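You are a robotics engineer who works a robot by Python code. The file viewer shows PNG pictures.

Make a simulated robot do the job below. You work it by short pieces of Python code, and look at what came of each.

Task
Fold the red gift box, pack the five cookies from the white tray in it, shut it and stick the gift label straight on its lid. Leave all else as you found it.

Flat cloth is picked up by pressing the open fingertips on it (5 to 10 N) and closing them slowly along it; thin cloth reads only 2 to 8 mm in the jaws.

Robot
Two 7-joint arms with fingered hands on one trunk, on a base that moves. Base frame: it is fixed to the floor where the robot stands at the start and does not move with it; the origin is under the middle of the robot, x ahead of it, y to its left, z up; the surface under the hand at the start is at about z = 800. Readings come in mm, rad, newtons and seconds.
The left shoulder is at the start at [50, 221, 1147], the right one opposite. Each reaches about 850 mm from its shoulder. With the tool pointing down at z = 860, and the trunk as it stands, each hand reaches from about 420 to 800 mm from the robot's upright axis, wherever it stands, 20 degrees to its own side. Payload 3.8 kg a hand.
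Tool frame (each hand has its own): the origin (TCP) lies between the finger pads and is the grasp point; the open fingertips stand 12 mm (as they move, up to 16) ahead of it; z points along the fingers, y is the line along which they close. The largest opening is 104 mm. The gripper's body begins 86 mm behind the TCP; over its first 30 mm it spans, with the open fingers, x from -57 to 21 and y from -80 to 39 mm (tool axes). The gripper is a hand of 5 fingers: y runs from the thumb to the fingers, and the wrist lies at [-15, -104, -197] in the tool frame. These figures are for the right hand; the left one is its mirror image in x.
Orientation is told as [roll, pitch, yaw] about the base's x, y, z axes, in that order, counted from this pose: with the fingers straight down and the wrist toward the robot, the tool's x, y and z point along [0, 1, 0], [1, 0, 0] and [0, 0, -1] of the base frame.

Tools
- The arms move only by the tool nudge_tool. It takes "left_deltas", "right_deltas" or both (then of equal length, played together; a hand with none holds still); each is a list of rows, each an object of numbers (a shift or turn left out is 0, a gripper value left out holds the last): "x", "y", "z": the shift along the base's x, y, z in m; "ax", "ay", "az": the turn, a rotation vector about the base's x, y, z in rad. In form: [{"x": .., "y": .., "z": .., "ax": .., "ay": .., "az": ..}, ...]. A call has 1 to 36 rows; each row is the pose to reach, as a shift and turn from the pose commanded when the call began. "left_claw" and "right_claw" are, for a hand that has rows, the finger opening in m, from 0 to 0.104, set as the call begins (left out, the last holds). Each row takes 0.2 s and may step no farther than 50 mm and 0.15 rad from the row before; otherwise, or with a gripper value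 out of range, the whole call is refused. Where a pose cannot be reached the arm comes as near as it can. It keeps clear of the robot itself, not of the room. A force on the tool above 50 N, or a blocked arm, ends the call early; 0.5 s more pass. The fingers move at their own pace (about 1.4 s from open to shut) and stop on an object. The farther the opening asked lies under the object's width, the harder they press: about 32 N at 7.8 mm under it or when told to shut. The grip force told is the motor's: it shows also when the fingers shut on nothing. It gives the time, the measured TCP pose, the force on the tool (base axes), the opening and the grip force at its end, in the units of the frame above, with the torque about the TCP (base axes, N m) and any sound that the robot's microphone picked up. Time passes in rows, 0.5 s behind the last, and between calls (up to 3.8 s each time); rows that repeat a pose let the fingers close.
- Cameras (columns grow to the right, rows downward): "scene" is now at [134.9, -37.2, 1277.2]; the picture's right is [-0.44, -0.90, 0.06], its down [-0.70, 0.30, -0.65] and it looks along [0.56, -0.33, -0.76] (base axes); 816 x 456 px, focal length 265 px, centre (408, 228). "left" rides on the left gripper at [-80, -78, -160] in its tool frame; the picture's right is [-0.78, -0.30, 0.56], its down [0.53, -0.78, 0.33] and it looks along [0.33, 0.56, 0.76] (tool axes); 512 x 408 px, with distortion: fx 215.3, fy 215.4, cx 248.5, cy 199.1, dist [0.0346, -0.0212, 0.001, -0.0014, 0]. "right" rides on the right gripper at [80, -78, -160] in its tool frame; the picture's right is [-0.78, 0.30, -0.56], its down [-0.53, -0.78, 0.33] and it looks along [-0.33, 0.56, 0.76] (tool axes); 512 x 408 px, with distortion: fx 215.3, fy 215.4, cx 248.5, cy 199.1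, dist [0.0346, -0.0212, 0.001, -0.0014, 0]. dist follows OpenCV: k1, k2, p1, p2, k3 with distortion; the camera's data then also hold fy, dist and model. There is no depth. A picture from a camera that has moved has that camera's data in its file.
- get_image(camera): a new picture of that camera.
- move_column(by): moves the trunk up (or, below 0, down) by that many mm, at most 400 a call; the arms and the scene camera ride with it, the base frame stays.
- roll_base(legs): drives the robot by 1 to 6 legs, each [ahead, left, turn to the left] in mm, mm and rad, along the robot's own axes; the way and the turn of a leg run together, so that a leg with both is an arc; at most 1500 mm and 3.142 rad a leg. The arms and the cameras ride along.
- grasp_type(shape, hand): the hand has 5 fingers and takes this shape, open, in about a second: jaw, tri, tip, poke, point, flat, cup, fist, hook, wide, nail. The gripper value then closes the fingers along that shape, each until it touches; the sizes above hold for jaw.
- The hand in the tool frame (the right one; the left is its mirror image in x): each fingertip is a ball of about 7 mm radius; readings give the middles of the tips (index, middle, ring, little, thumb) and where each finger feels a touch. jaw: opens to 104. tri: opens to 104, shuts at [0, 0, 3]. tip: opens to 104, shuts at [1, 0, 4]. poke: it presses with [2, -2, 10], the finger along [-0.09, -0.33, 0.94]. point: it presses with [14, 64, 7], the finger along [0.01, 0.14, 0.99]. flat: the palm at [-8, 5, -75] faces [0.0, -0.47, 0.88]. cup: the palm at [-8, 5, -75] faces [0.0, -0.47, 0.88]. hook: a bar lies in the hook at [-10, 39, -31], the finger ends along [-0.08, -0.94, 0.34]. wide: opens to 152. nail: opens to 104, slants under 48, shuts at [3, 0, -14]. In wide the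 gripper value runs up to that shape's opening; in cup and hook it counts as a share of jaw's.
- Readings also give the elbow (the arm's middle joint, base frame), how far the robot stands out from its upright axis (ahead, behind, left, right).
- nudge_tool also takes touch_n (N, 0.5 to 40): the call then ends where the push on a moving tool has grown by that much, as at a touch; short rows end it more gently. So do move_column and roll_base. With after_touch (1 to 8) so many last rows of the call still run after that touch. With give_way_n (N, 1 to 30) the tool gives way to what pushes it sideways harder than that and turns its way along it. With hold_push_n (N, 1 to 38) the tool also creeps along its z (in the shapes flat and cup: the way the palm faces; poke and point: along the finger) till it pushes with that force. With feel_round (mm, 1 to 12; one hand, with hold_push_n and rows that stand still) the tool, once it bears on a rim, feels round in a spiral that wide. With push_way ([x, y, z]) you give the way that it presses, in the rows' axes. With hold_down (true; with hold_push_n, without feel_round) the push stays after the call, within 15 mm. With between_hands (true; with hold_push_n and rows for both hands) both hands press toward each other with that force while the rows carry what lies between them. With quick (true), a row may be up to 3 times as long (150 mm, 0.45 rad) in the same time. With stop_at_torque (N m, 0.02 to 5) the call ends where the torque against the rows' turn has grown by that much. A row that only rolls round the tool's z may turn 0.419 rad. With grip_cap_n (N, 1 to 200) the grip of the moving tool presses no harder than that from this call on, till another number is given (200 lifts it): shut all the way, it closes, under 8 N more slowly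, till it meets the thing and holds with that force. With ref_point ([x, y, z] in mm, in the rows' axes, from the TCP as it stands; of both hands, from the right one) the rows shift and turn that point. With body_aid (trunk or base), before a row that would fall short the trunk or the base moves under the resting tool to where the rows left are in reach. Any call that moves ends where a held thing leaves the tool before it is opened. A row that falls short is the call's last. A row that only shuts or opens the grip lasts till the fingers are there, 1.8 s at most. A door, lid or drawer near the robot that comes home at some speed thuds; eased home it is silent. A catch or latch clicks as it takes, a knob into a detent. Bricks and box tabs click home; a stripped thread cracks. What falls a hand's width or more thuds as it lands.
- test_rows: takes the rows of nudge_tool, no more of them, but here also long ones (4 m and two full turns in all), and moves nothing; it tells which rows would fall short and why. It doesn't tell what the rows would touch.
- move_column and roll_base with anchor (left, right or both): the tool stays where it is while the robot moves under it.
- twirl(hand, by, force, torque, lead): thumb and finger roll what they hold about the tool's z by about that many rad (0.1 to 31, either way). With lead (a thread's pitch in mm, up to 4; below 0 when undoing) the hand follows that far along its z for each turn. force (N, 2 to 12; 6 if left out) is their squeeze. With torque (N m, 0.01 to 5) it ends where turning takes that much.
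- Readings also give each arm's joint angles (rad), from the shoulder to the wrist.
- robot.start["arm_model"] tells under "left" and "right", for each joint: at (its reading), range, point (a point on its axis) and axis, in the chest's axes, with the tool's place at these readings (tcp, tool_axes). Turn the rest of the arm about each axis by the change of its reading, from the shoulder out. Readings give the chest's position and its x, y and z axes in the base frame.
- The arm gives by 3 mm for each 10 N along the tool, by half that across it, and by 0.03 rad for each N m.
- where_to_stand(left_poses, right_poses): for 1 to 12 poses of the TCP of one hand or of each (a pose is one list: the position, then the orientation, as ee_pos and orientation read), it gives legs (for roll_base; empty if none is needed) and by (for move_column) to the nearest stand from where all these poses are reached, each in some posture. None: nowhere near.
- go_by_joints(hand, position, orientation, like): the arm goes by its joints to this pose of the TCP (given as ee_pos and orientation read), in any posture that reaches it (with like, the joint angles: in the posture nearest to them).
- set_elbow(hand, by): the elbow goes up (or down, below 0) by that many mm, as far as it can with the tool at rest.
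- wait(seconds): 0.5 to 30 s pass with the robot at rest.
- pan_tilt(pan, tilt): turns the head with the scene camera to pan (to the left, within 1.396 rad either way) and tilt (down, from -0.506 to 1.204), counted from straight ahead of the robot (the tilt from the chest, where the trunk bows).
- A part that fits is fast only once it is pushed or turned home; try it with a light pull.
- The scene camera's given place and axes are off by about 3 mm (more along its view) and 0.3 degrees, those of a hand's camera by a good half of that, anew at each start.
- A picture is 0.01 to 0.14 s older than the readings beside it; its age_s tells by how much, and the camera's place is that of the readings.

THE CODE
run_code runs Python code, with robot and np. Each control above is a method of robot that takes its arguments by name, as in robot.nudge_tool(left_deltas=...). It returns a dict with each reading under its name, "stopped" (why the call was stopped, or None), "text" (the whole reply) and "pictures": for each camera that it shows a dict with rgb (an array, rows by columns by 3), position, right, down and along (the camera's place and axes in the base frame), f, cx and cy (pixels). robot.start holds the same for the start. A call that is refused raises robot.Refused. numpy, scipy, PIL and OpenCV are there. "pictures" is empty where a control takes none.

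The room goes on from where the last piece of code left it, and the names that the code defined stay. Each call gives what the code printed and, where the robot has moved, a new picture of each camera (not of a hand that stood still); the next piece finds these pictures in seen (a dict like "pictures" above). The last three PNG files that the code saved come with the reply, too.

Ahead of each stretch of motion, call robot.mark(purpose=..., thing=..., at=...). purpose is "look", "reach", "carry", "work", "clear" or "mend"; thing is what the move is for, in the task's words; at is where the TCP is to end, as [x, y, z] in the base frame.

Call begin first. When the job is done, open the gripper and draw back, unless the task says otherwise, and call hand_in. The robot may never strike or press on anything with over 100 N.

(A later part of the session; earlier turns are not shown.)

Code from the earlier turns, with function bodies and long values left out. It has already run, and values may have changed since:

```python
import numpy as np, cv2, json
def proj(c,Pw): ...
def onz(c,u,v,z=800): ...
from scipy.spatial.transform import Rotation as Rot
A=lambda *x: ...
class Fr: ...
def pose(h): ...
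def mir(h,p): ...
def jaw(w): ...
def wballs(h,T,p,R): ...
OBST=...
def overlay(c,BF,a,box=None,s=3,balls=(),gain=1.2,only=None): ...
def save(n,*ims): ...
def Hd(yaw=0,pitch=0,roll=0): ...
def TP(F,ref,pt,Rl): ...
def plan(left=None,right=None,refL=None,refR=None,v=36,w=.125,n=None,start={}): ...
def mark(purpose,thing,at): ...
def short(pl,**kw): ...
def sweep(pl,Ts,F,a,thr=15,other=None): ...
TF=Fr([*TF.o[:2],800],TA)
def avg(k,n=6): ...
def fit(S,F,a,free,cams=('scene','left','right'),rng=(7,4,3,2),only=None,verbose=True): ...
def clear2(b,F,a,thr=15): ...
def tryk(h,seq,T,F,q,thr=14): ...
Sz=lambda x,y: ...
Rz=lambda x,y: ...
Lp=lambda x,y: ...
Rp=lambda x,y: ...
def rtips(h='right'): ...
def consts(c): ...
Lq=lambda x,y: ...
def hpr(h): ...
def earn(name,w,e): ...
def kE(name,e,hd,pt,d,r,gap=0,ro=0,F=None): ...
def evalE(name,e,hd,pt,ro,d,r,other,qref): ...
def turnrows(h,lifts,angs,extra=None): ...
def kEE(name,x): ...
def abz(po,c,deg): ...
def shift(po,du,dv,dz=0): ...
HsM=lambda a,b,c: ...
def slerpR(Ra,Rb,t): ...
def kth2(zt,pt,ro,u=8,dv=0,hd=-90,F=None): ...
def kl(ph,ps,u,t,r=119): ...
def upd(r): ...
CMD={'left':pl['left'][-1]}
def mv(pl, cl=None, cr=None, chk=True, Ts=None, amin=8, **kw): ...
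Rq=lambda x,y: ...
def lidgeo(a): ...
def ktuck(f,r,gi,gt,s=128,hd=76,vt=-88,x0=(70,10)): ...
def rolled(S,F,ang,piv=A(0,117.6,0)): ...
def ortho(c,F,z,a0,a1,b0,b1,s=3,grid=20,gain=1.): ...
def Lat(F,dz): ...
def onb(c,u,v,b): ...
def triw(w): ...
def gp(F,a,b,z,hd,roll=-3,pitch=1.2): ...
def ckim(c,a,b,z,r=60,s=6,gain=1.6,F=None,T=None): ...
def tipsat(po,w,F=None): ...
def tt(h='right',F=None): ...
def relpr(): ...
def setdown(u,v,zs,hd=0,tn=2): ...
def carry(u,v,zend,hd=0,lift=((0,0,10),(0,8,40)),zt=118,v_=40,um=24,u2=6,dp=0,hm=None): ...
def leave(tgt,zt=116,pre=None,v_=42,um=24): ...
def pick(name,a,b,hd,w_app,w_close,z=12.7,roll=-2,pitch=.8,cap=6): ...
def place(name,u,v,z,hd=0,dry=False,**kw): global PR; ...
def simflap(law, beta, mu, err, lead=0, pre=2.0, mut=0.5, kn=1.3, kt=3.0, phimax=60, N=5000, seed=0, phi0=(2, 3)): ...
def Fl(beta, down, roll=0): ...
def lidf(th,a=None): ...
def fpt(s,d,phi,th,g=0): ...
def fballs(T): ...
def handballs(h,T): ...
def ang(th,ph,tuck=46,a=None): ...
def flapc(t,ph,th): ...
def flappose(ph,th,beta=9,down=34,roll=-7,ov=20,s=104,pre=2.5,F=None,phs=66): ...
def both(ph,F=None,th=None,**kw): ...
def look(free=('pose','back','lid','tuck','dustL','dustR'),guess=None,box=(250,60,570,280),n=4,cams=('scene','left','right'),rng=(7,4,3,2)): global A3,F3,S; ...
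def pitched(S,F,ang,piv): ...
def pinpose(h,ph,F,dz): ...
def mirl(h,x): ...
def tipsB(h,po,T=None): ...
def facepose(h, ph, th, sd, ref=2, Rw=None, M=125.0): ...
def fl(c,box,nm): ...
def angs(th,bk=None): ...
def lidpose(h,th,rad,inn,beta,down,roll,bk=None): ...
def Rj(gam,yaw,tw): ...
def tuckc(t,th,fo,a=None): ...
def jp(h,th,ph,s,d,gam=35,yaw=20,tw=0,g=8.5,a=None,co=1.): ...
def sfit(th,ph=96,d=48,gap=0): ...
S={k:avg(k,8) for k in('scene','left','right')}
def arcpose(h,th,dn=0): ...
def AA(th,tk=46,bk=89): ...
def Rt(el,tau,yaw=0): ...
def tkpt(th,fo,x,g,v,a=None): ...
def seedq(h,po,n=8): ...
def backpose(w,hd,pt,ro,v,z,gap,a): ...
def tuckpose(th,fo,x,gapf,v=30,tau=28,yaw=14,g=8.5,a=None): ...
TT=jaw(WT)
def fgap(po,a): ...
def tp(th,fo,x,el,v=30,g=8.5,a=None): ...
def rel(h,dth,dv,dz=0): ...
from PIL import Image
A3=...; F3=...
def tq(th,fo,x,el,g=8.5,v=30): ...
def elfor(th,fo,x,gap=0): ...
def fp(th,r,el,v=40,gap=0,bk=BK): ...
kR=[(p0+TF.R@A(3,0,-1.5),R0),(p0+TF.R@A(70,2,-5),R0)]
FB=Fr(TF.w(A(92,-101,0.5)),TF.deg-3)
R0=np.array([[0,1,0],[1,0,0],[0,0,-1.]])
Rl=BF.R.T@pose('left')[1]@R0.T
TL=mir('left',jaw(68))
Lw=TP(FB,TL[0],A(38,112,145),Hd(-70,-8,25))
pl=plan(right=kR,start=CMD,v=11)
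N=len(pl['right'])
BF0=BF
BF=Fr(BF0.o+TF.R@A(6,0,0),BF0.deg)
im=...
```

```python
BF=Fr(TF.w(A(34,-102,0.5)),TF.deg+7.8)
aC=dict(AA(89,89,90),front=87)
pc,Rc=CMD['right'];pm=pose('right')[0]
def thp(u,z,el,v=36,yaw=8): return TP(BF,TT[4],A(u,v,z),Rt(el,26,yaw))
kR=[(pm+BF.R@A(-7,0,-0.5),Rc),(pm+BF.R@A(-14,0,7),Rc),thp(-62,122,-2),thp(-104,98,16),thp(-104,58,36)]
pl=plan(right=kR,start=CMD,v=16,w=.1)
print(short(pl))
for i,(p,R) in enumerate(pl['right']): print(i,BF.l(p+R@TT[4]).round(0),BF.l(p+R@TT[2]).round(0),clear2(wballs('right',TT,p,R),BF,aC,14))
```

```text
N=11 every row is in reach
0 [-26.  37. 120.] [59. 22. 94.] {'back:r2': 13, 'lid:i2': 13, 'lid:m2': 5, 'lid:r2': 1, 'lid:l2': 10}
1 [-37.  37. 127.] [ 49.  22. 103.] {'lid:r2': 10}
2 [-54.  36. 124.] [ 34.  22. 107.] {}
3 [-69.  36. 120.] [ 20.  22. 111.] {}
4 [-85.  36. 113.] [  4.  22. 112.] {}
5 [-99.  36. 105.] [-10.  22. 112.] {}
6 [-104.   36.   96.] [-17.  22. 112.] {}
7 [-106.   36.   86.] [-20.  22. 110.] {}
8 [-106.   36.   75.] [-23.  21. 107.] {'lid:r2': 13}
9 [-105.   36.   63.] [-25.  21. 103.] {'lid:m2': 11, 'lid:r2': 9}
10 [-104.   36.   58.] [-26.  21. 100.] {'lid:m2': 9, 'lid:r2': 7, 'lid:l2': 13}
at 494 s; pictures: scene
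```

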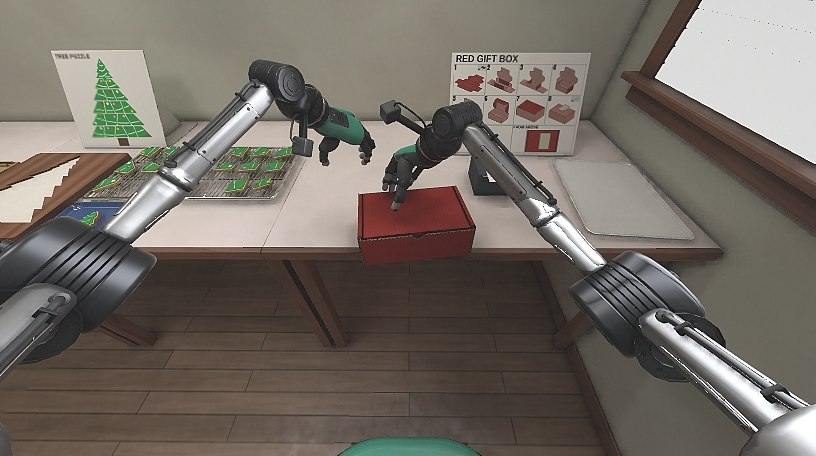

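```python
k1=[(pm+BF.R@A(-6,0,-0.5),Rc),(pm+BF.R@A(-12,0,5),Rc),(pm+BF.R@A(-24,0,12),Rc)]
pl=plan(right=k1,start=CMD,v=5)
mark('mend','let the red gift box settle',k1[-1][0])
r=mv(pl)
look(free=('pose','back','lid','front'),guess=dict(AA(88,90,90),dustL=88,dustR=88,front=87),rng=(8,5,3,2))
im=Image.fromarray(np.clip(S['scene']['rgb'].astype(float)*1.4,0,255).astype('uint8')).crop((340,170,500,285)).resize((1280,920),Image.LANCZOS);im.save('t3.png')
```

```text
stopped: None t 495.7
  right B [  2.1  40.5 125. ] F [-1.2  0.1 -0.4] M [-0.01 -0.01 -0.03] w 68.9 g 0.0 q [ 1.   0.2 -0.7  1.5  0.9 -1.4  0.7]
  > right joints allow a turn about the tool's z of: [1.571, -1.571]
  > stops so far: 1
  off right [ 2.4 -1.  -1.3] 0.1
fit: table [  28.8 -103.4    0.5] yaw 7.84 {'back': '91.9±0.4', 'lid': '87.8±0.4', 'front': '90.4±0.4'} {'scene': 348, 'left': 123, 'right': 167} med 0.29
at 496 s; pictures: scene, right, t1.png, t2.png, t3.png
```

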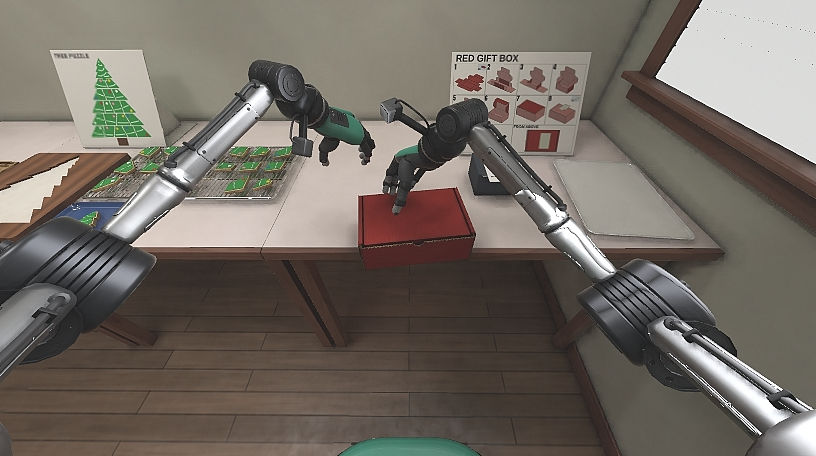

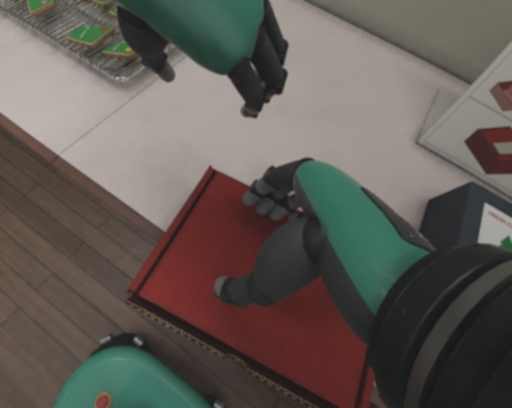

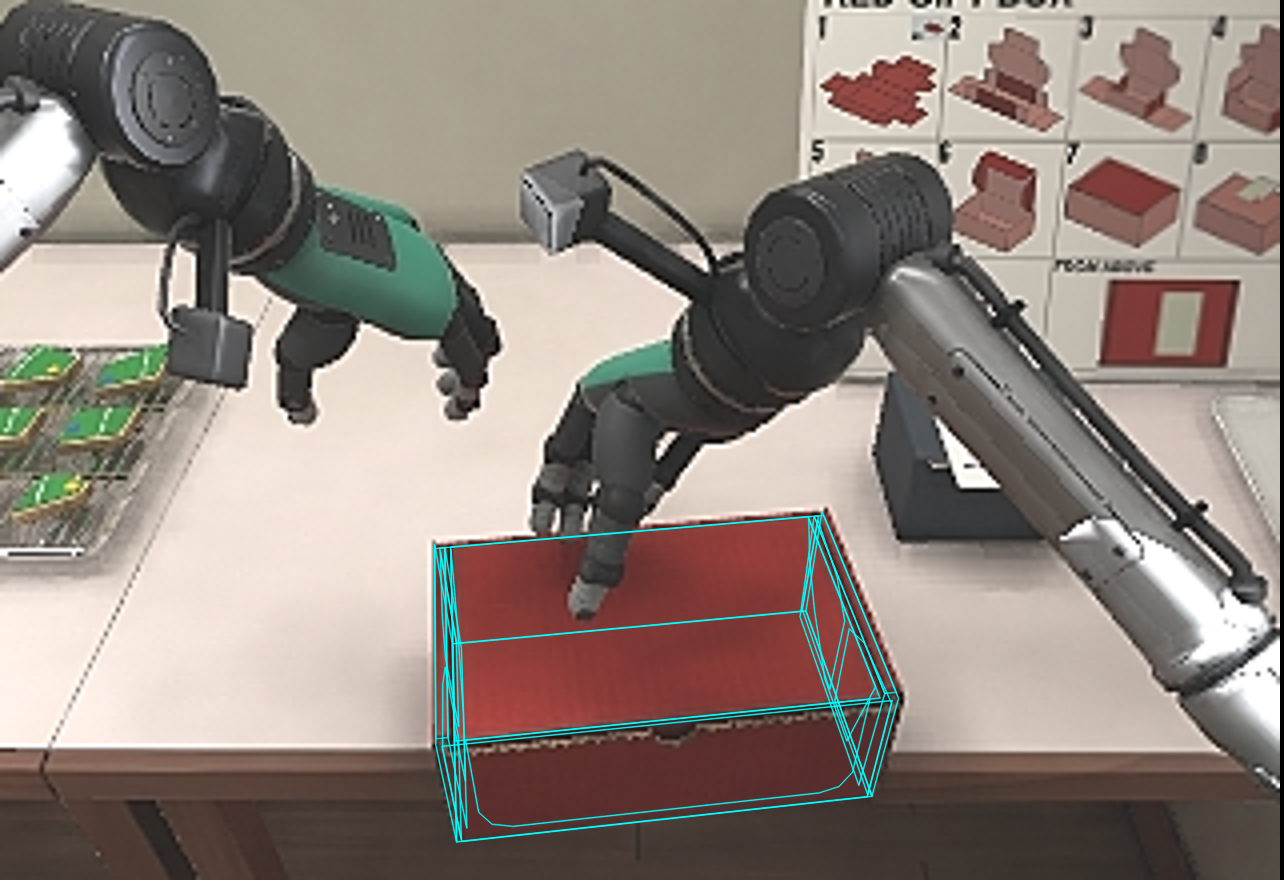

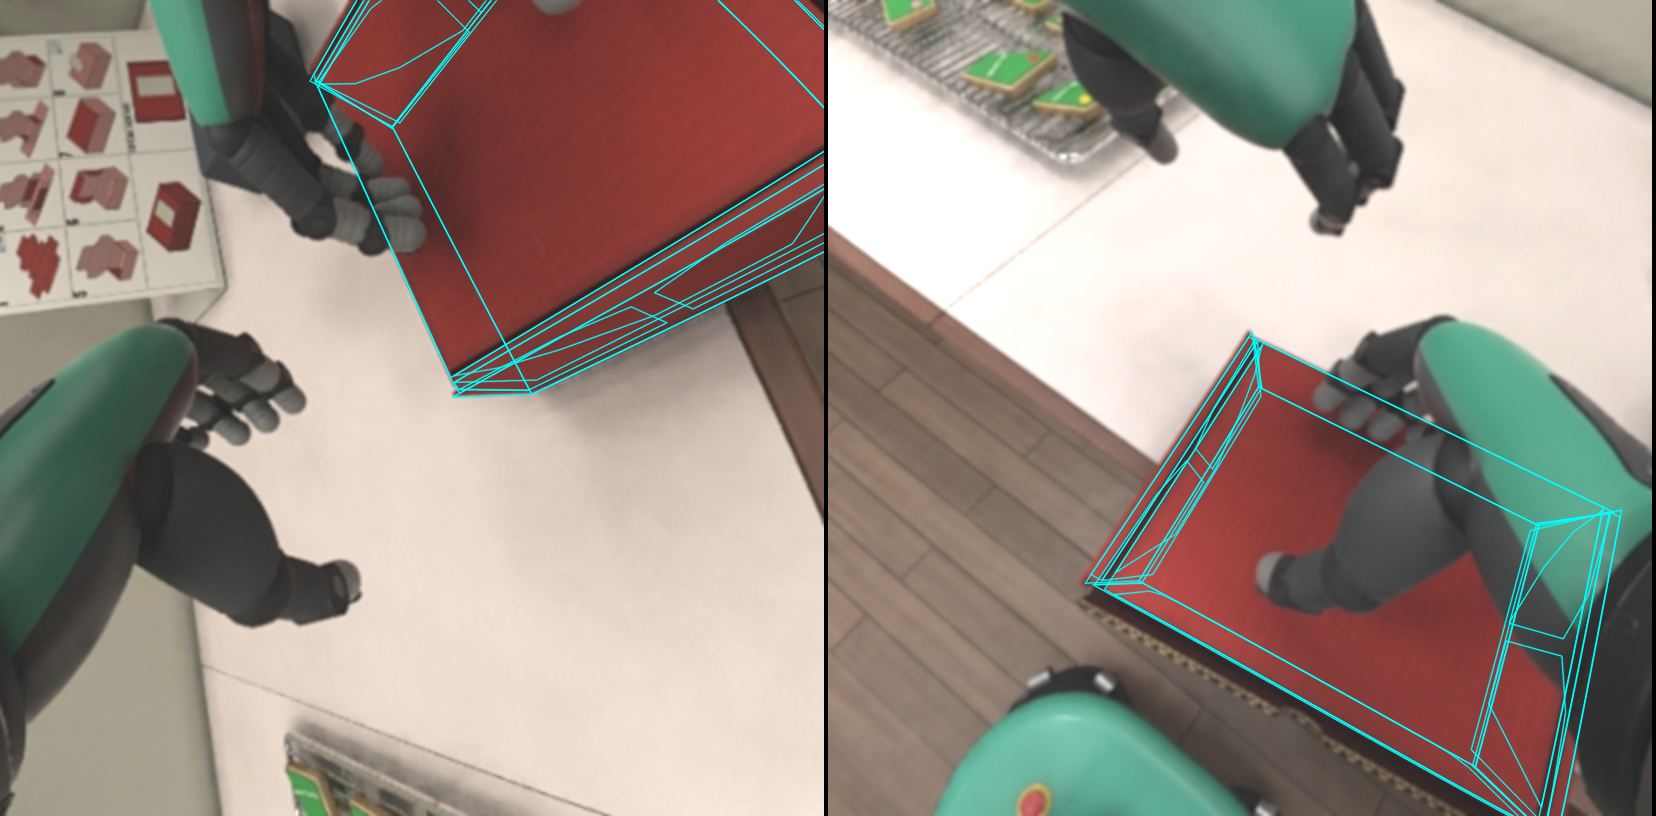

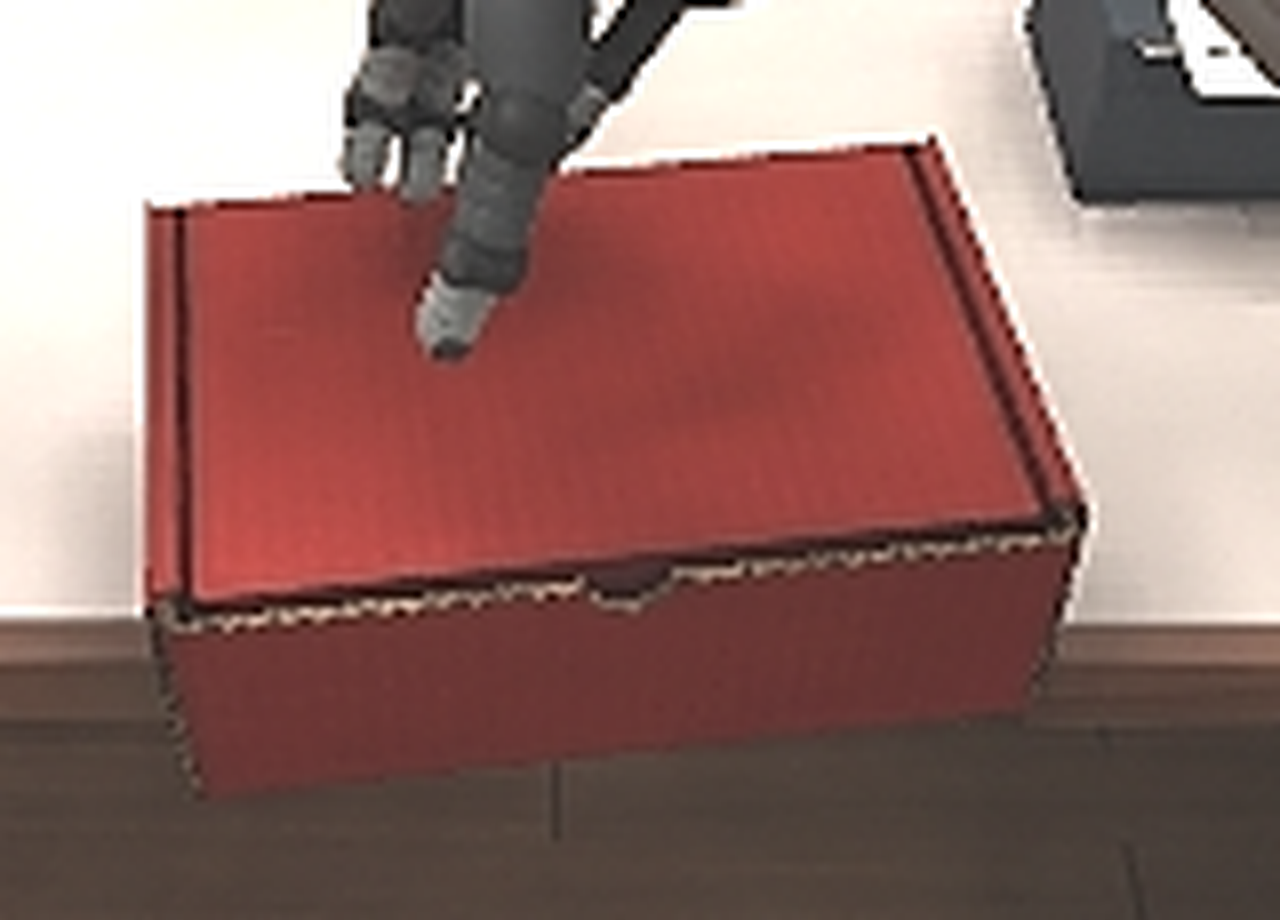

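```python
BF=F3;AN=dict(A3)
k1=[thp(-62,120,-2),thp(-105,97,16),thp(-104,60,35)]
pA=plan(right=k1,start=CMD,v=22,w=.11)
e=k1[-1];k2=[(e[0]+TF.R@A(81,0,0),e[1])]
pB=plan(right=k2,start={'right':e},v=10)
pl={'right':pA['right']+pB['right']}
print(short(pl),sweep(pA,{'right':TT},BF,aC,thr=14),sweep(pl,{'right':TT},BF,{},thr=25))
mark('mend','push the red gift box back onto the table',k2[-1][0])
r=mv(pl,amin=12)
rtips('right')
BF0=BF;BF=Fr(BF0.o+TF.R@A(62,0,0),BF0.deg-6)
look(free=('pose','lid','front'),guess=dict(AA(89.7,90,91),dustL=88,dustR=88,front=88),rng=(10,7,5,3,2))
```

```text
N=19 every row is in reach {'hands': (40, 'l2', 'i2', 0), 'r:lid': (8, 'r2', 8)} {'hands': (40, 'l2', 'i2', 0)}
stopped: None t 500.0
  right B [11.2 27.4 85. ] F [-0.6 -0.  -0.4] M [-0.02 -0.   -0.03] w 71.8 g 0.2 q [ 0.6  0.5 -0.8  1.8  0.4 -0.5  0.7]
  > right_touch: [-, -, -, -, [-2.7, -35.4, 5.8]]
  > right joints allow a turn about the tool's z of: [1.222, -5.411]
  > stops so far: 1
  off right [ 1.2 -1.3 -1.4] 0.4
right tips [[45.0, 39.2, 108.5], [51.4, 23.6, 102.0], [56.7, 8.0, 99.2], [56.6, -9.2, 103.6], [-22.2, 24.6, 57.6]] 
 touch [None, None, None, None, [-14.0, 23.9, 59.6]]
fit: table [  94.2 -111.3    0.5] yaw 0.98 {'lid': '90.1±0.1', 'front': '91.0±0.2'} {'scene': 205, 'left': 270, 'right': 111} med 0.55
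at 500 s; pictures: scene, right, t1.png, t2.png
```

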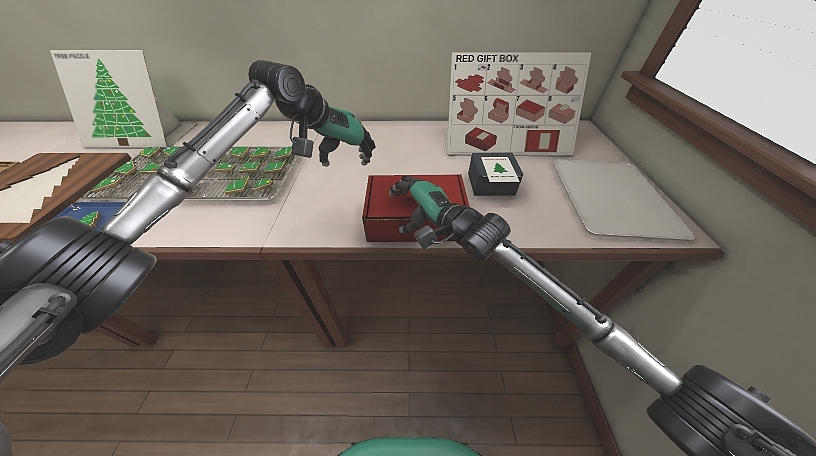

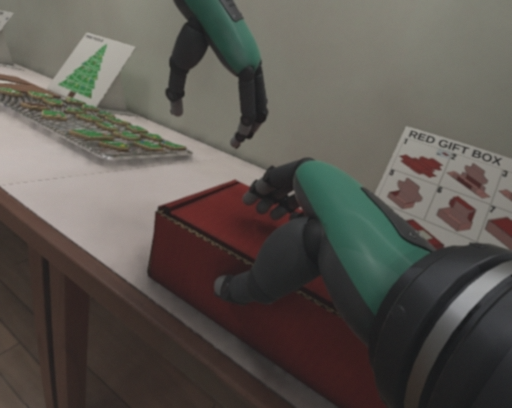

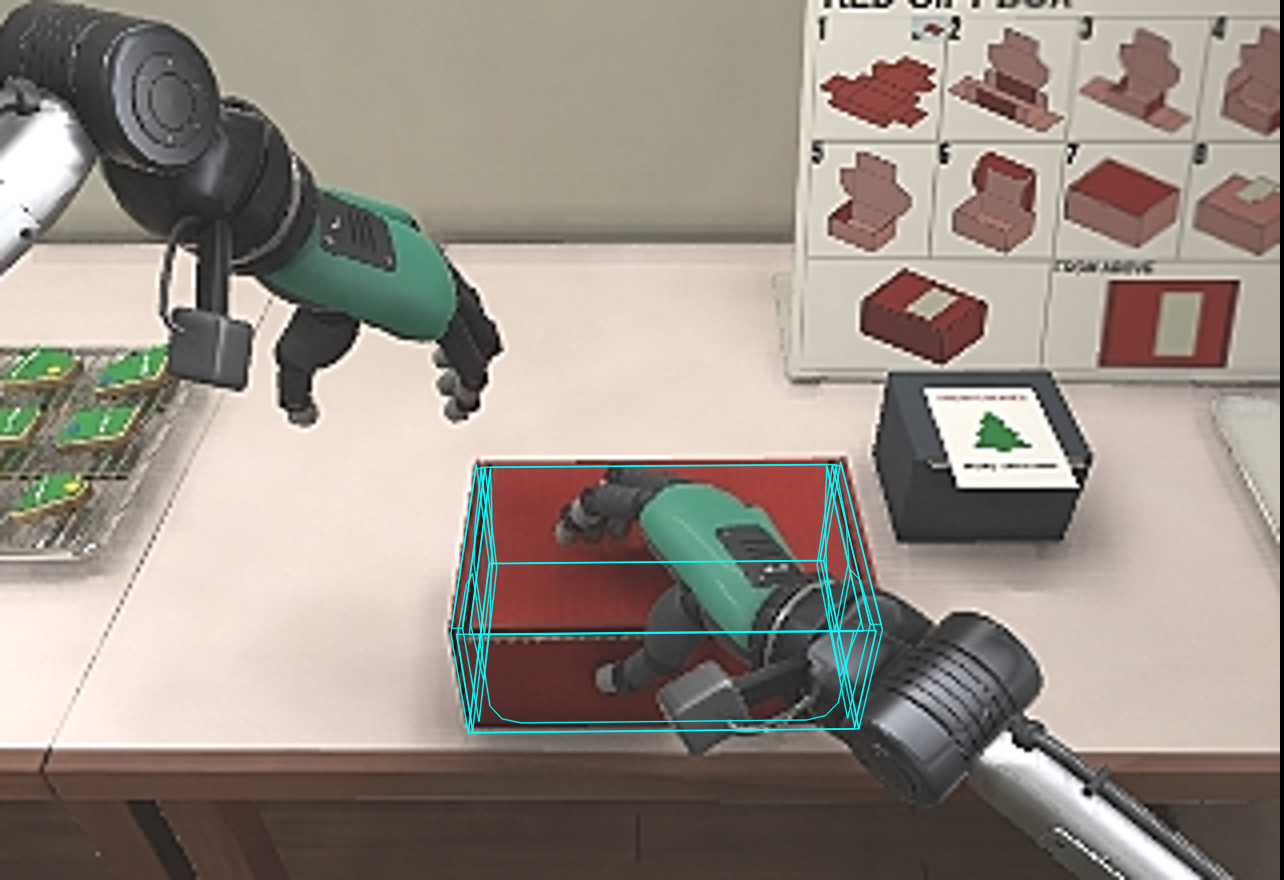

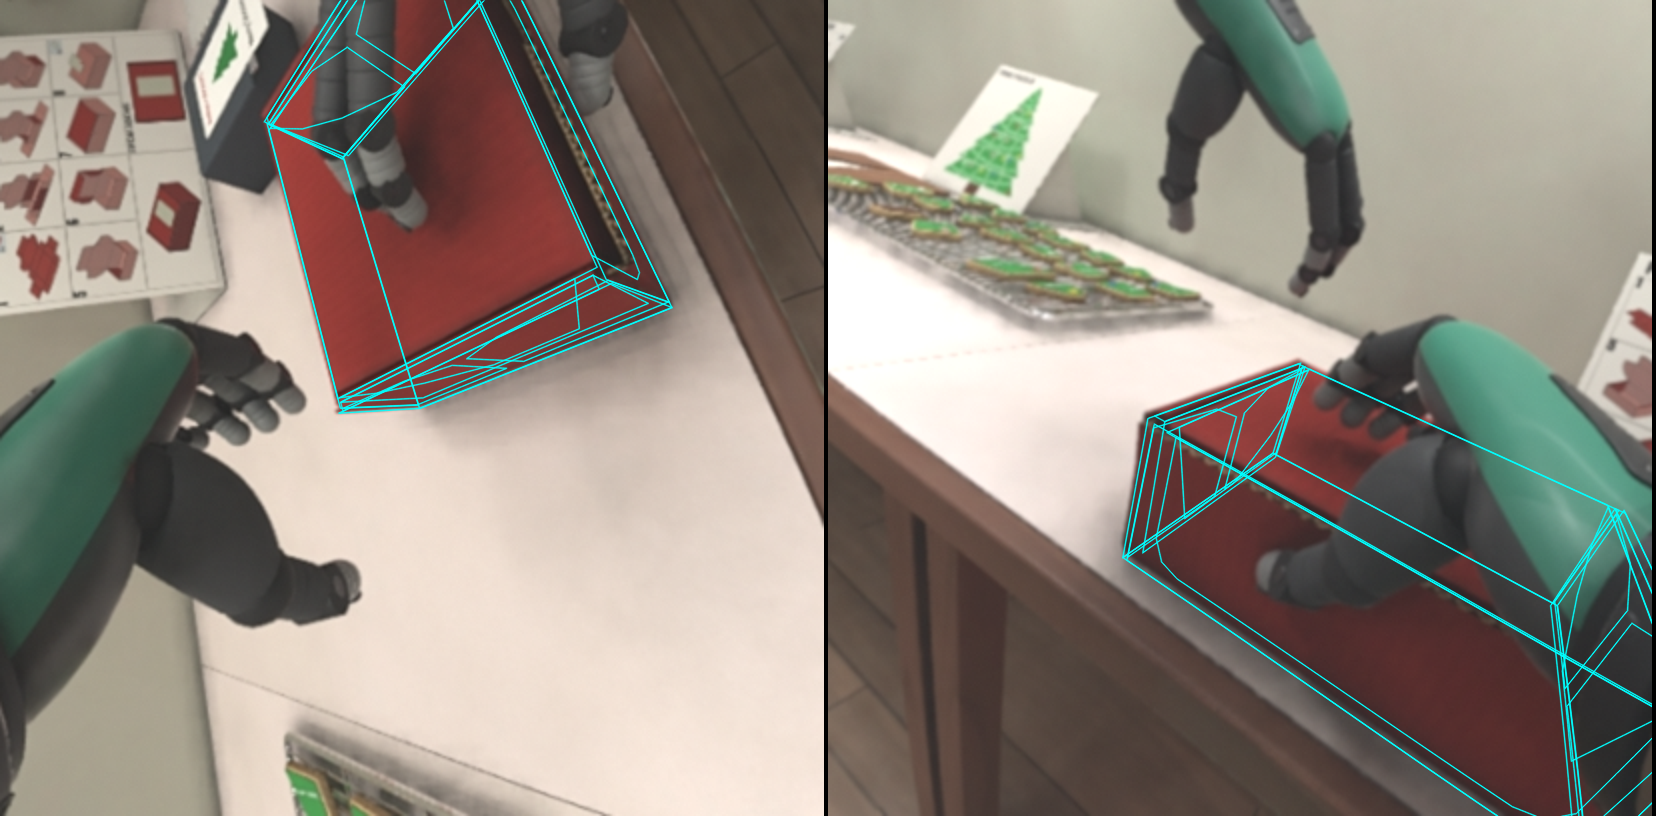

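```python
BF=F3;AN=dict(A3)
S={k:avg(k,8) for k in('scene','left','right')}
def crop(c,box,s,gain=1.):
    im=Image.fromarray(np.clip(c['rgb'].astype(float)*gain,0,255).astype('uint8')).crop(box);return im.resize((im.width*s,im.height*s),Image.LANCZOS)
crop(S['scene'],(460,145,532,202),16).save('t1.png')
crop(S['left'],(90,0,200,110),10,1.5).save('t2.png')
crop(S['scene'],(445,50,595,160),8).save('t3.png')
```

```text
at 500 s; pictures: t1.png, t2.png, t3.png
```

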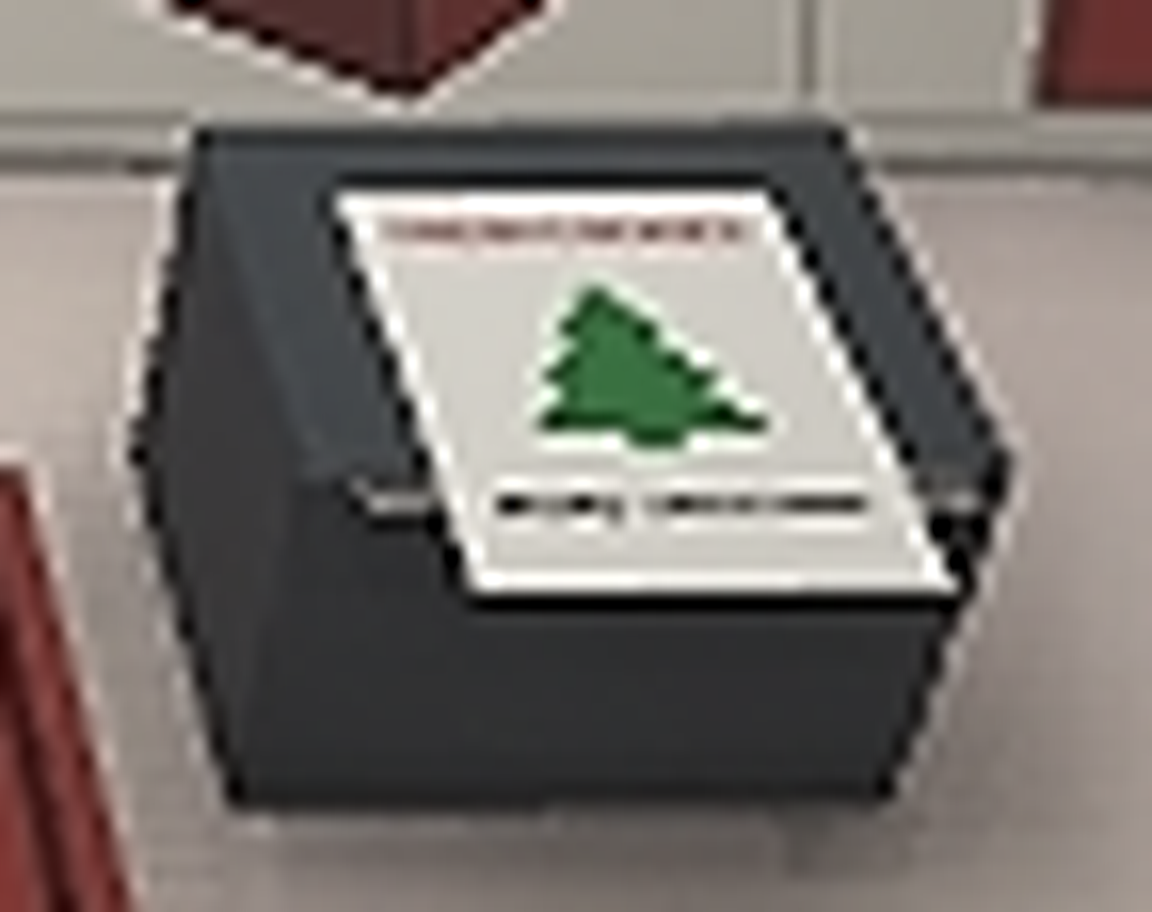

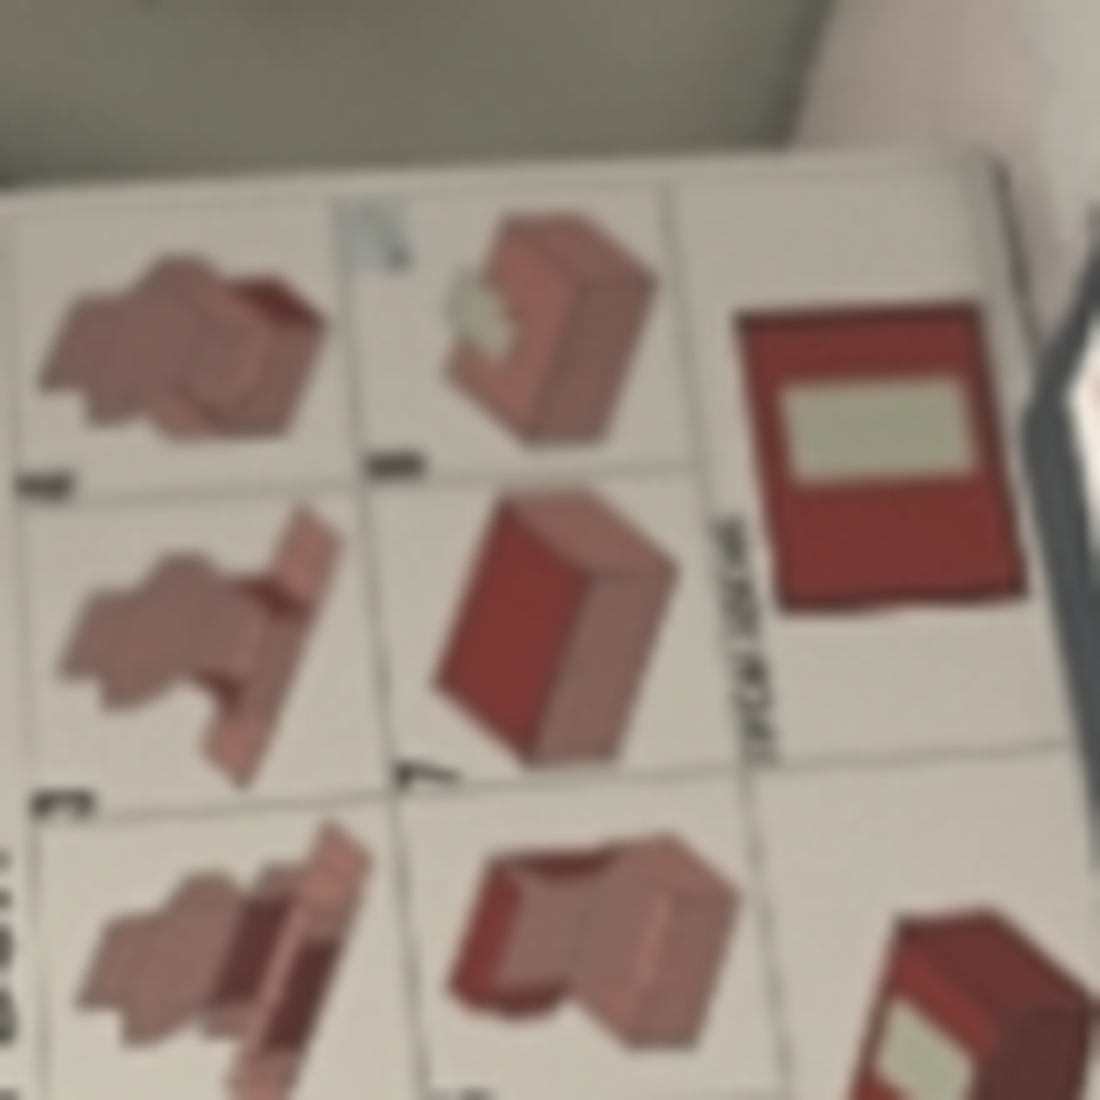

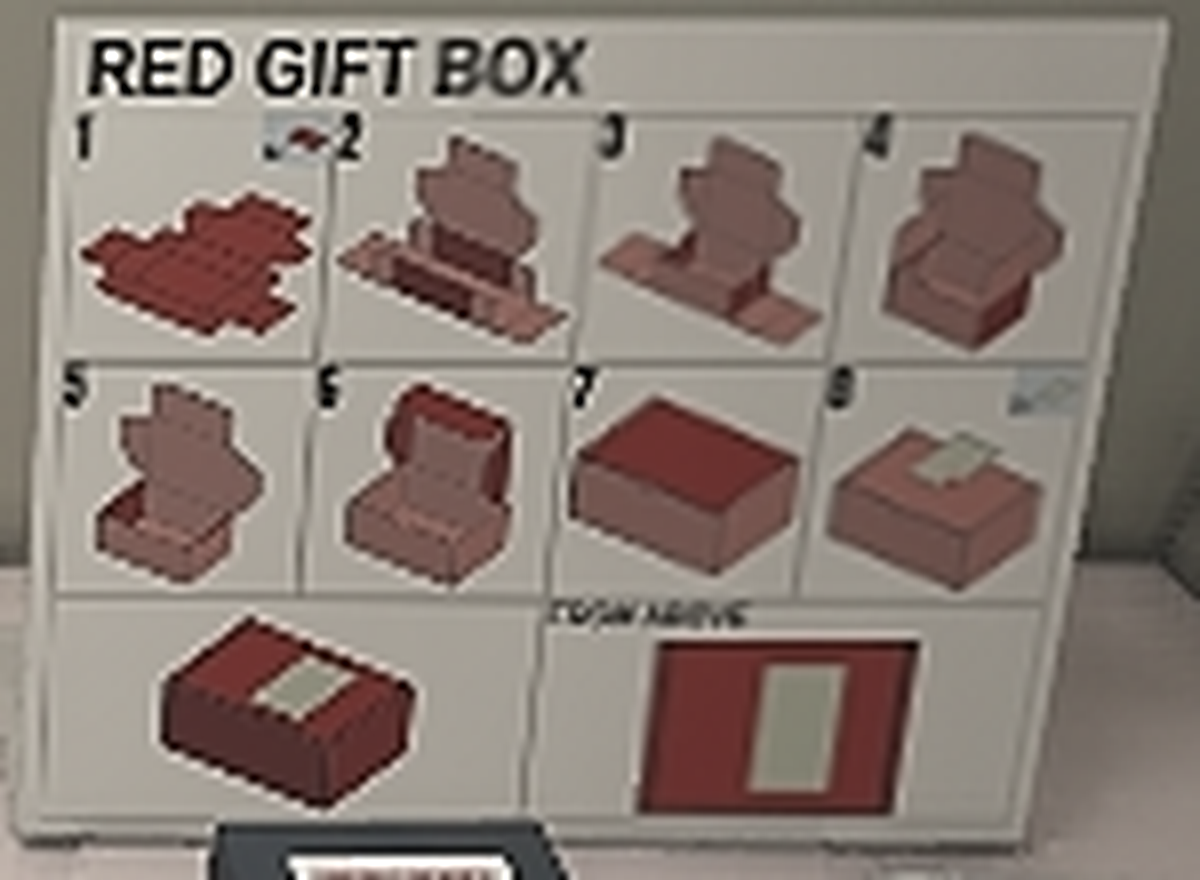

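```python
c=S['scene']
px=np.array([(335,192),(768,188),(958,592),(470,592)])/16+A(460,145)-.5
for z in (880,883,886): print(z,[TF.l(onz(c,*q,z)).round(1).tolist()[:2] for q in px])
print('lip',TF.l(onz(c,*(A(370,505)/16+A(460,145)-.5),881)).round(1),'body top front L',TF.l(onz(c,*(A(303,478)/16+A(460,145)-.5),882)).round(1),'foot',TF.l(onz(c,*(A(232,808)/16+A(460,145)-.5),800)).round(1),TF.l(onz(c,*(A(890,803)/16+A(460,145)-.5),800)).round(1))
print(OBST)
aC=dict(AA(90,90,91),front=87)
for pt in (65,70,75,80):
  for yw in (1.5,8):
    po=TP(TF,A(0,0,3.5),A(164,-336,83),Hd(yw,pt,0));q=seedq('right',po)
    tryk('right',[((pt,yw),po,aC)],jaw(30),BF,q,25)
```

```text
880 [[269.7, -300.1], [271.3, -377.4], [152.8, -377.5], [152.5, -300.0]]
883 [[264.8, -298.6], [266.4, -375.4], [148.7, -375.5], [148.4, -298.5]]
886 [[259.9, -297.1], [261.5, -373.3], [144.7, -373.4], [144.4, -297.0]]
lip [ 174.3 -288.1   81. ] body top front L [ 180.3 -278.1   82. ] foot [ 195.7 -283.9    0. ] [ 197.6 -402.5    0. ]
{'disp': (array([ 183., -392.,    0.]), array([ 293., -273.,   84.])), 'label': (array([ 148., -378.,   76.]), array([ 266., -293.,   86.])), 'rack': (array([128., 270.,   0.]), array([430., 750.,  32.])), 'card': (array([ 400., -610.,    0.]), array([ 620., -200.,  275.])), 'table': (array([   0., -830.,  -40.]), array([ 660., 1500.,    0.])), 'rwall': (array([-900., -900., -800.]), array([ 700., -826.,  900.])), 'sill': (array([-900., -900.,  175.]), array([ 560., -770.,  212.])), 'apron': (array([-900., -900.,  135.]), array([ 540., -800.,  180.]))}
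(65, 1.5) [ 0.4  0.1  0.   1.4 -0.5  0.2  0.5] e 0 0.0 mg 0.46 wr 514 elb [-390. -340.   80.] {'disp:m2': 14, 'label:t2': 5}
(65, 8) [ 0.4  0.3 -0.1  1.4 -0.2  0.2  0.5] e 0 0.0 mg 0.65 wr 519 elb [-390. -390.   90.] {'disp:m2': 13, 'label:t2': 5}
(70, 1.5) [ 0.4  0.   0.1  1.3 -0.4  0.3  0.4] e 0 0.0 mg 0.41 wr 526 elb [-390. -320.   80.] {'disp:m2': 15, 'label:t2': 6}
(70, 8) [ 0.4  0.2 -0.   1.3 -0.2  0.3  0.5] e 0 0.0 mg 0.6 wr 532 elb [-380. -370.   90.] {'disp:m2': 15, 'label:t2': 6}
(75, 1.5) [ 0.4 -0.   0.1  1.2 -0.4  0.5  0.3] e 0 0.0 mg 0.39 wr 540 elb [-380. -320.   80.] {'disp:m2': 17, 'label:t2': 8, 'table:wrist': 17}
(75, 8) [ 0.4  0.2 -0.   1.2 -0.2  0.5  0.4] e 0 0.0 mg 0.55 wr 545 elb [-380. -360.   90.] {'disp:m2': 16, 'label:t2': 8, 'table:wrist': 16}
(80, 1.5) [ 0.5 -0.   0.2  1.1 -0.3  0.6  0.3] e 0 0.0 mg 0.38 wr 556 elb [-370. -320.   90.] {'front:cam': 25, 'frontR:cam': 25, 'sideR:cam': 24, 'disp:t2': 16, 'label:t2': 8, 'table:wrist': 1}
(80, 8) [ 0.5  0.1  0.   1.1 -0.2  0.6  0.3] e 0 0.0 mg 0.53 wr 561 elb [-370. -360.   90.] {'disp:t2': 16, 'label:t2': 8, 'table:wrist': -1}
at 500 s; pictures: none, as the robot has not moved
```

```python
PT=73
def lp(a,b=-336.5,z=83,pt=PT,yw=1.2): return TP(TF,A(0,0,3.5),A(a,b,z),Hd(yw,pt,0))
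pc,Rc=CMD['right']
kR=[(pc+TF.R@A(-20,-12,12),Rc),TP(TF,A(0,0,3.5),A(22,-215,108),Hd(8,56,12)),TP(TF,A(0,0,3.5),A(62,-315,92),Hd(3,69,2)),lp(118)]
pl=plan(right=kR,start=CMD,v=32)
print(short(pl),sweep(pl,{'right':jaw(70)},BF,aC,thr=18),sweep(pl,{'right':jaw(40)},BF,aC,thr=18))
for i,(p,R) in enumerate(pl['right']): print(i,TF.l(p).round(0),clear2(wballs('right',jaw(40),p,R),BF,aC,14))
```

```text
N=12 every row is in reach {'r:front': (4, 't2', 6), 'r:lid': (15, 'r2', 0), 'hands': (65, 'l2', 'i2', 0), 'r:frontR': (4, 't2', 6), 'r:tuck': (17, 't2', 6), 'r:sideR': (5, 't2', 6), 'r:ridgeR': (14, 't2', 6), 'r:inR': (12, 't2', 6)} {'r:front': (1, 't2', 0), 'r:lid': (7, 'r2', 0), 'r:tuck': (8, 't2', 0), 'hands': (78, 'l2', 'i2', 0), 'r:frontR': (1, 't2', 6), 'r:ridgeR': (2, 't2', 6), 'r:inR': (7, 't2', 6), 'r:dustR': (13, 't2', 6), 'r:sideR': (-1, 't2', 6)}
0 [ 24. -81.  93.] {'front:t2': 0, 'lid:m2': 9, 'lid:r2': 6, 'lid:l2': 12, 'lid:t2': 9, 'tuck:t2': 7}
1 [ 11. -96. 100.] {'front:t2': 13}
2 [   7. -120.  104.] {}
3 [   7. -149.  107.] {}
4 [  11. -180.  109.] {'front:t2': 11}
5 [  17. -210.  110.] {'front:t2': 2, 'lid:t2': 9, 'tuck:t2': 9}
6 [  27. -240.  108.] {'front:t2': 1, 'frontR:t2': 1, 'lid:t2': 9, 'tuck:t2': 13, 'dustR:t2': 13, 'sideR:t2': -1, 'ridgeR:t2': 2, 'inR:t2': 6}
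7 [  39. -272.  103.] {}
8 [  52. -302.   96.] {}
9 [  67. -324.   91.] {}
10 [  99. -334.   86.] {}
11 [ 115. -337.   84.] {}
at 500 s; pictures: scene
```

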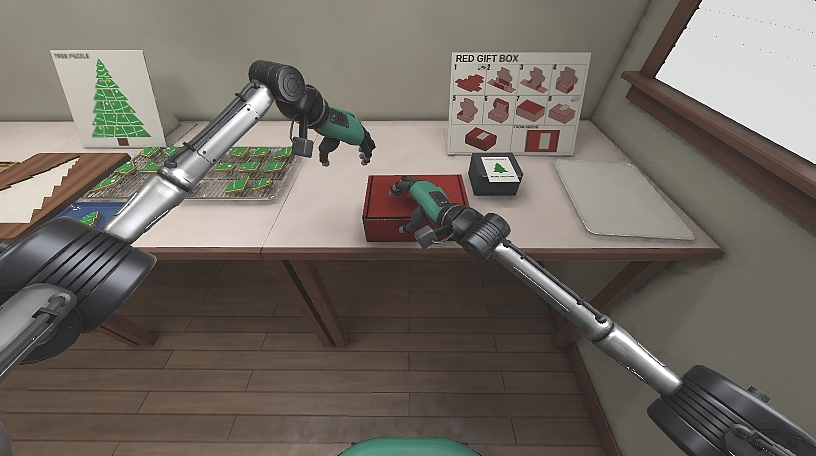

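```python
kR=[(pc+TF.R@A(-22,-12,12),Rc),TP(TF,A(0,0,3.5),A(6,-220,108),Hd(8,56,12)),TP(TF,A(0,0,3.5),A(52,-318,94),Hd(3,69,2)),lp(116)]
pl=plan(right=kR,start=CMD,v=32)
sw=sweep(pl,{'right':jaw(70)},BF,aC,thr=18);print(sw)
assert min(v[0] for k,v in sw.items() if v[-1]>0)>10
mark('reach','gift label',kR[-1][0])
r=mv(pl,grip_cap_n=12)
S={k:avg(k,6) for k in('scene','left','right')}
crop(S['right'],(130,110,400,330),4,1.2).save('t1.png')
```

```text
{'r:front': (13, 't2', 0), 'r:lid': (15, 'r2', 0), 'hands': (64, 'l2', 'i2', 0)}
Traceback (most recent call last):
  File "code320", line 4, in <module>
    assert min(v[0] for k,v in sw.items() if v[-1]>0)>10
           ~~~^^^^^^^^^^^^^^^^^^^^^^^^^^^^^^^^^^^^^^^
ValueError: min() iterable argument is empty
at 500 s; pictures: none, as the robot has not moved
```

```python
mark('reach','gift label',kR[-1][0])
r=mv(pl,grip_cap_n=12)
S={k:avg(k,6) for k in('scene','left','right')}
crop(S['right'],(130,110,400,330),4,1.2).save('t1.png')
```

```text
stopped: None t 503.1
  right B [  15.7 -225.9   82.8] F [-0.2  0.2  0.3] M [0.01 0.   0.01] w 66.7 g 0.1 q [ 0.2 -0.   0.1  1.5 -0.4  0.4  0.4]
  > right joints allow a turn about the tool's z of: [0.349, -4.887]
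  > stops so far: 1
at 503 s; pictures: scene, right, t1.png
```

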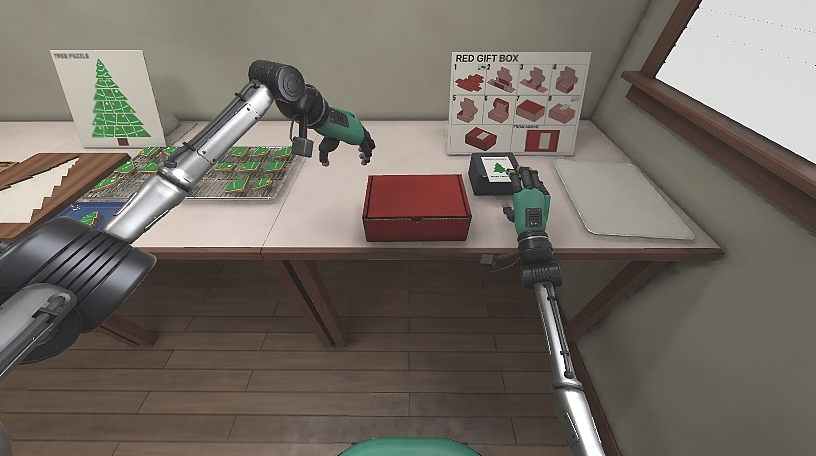

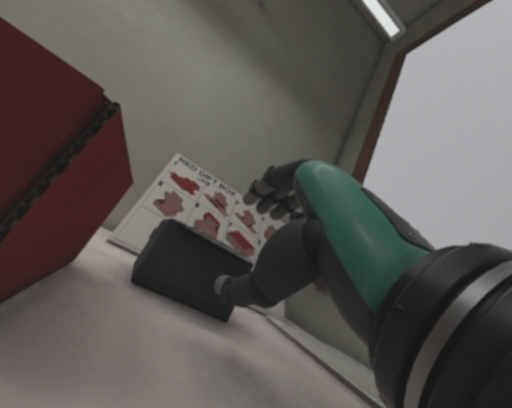

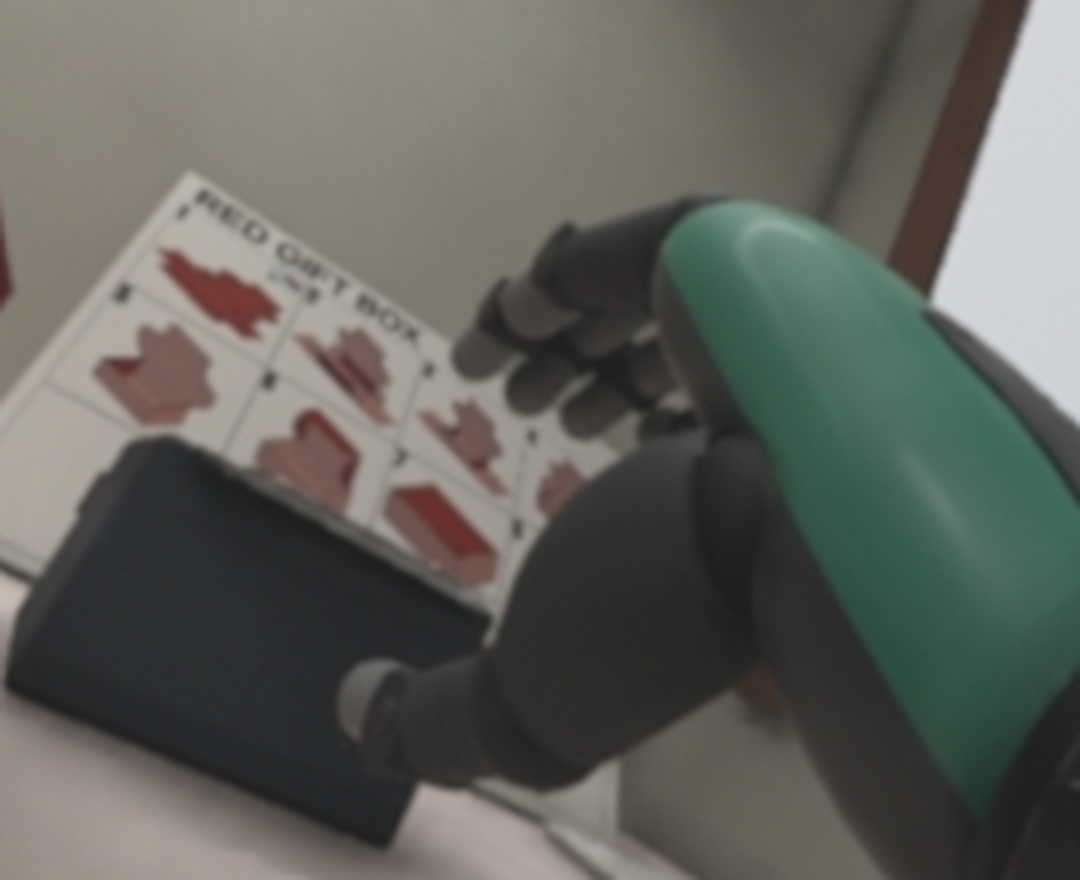

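```python
from PIL import ImageDraw
def drawp(c,box,s,polys,gain=1.):
    im=crop(c,box,s,gain);d=ImageDraw.Draw(im)
    for P,col in polys:
        uv=(proj(c,P)+.5-np.array(box[:2]))*s
        for q in uv: d.ellipse([q[0]-3,q[1]-3,q[0]+3,q[1]+3],outline=col)
    return im
Lc=np.array([(263,-298,83),(263,-374,83),(150,-375,83),(150,-299,83)])
lip=np.array([(175,-288,81),(175,-388,81)])
drawp(S['right'],(150,205,270,285),10,[(TF.w(Lc),'cyan'),(TF.w(lip),'yellow')],1.8).save('t1.png')
drawp(S['left'],(170,0,280,110),9,[(TF.w(Lc),'cyan'),(TF.w(lip),'yellow')],1.4).save('t2.png')
F3,A3=fit(S,BF,dict(AA(90,90,91),dustL=88,dustR=88,front=87),['pose','lid','front','back'],('scene','left','right'),(4,3,2,1.5))
save('t3.png',overlay(S['scene'],F3,A3,(345,160,545,255),6))
print(TF.l(np.array(S['right']['position'])))
```

```text
fit: table [  96.5 -113.3    0.5] yaw 1.51 {'lid': '89.8±0.4', 'front': '88.3±0.4', 'back': '90.5±0.3'} {'scene': 333, 'left': 220, 'right': 17} med 0.36
[ -64.0353521  -261.39017215   55.        ]
at 503 s; pictures: t1.png, t2.png, t3.png
```

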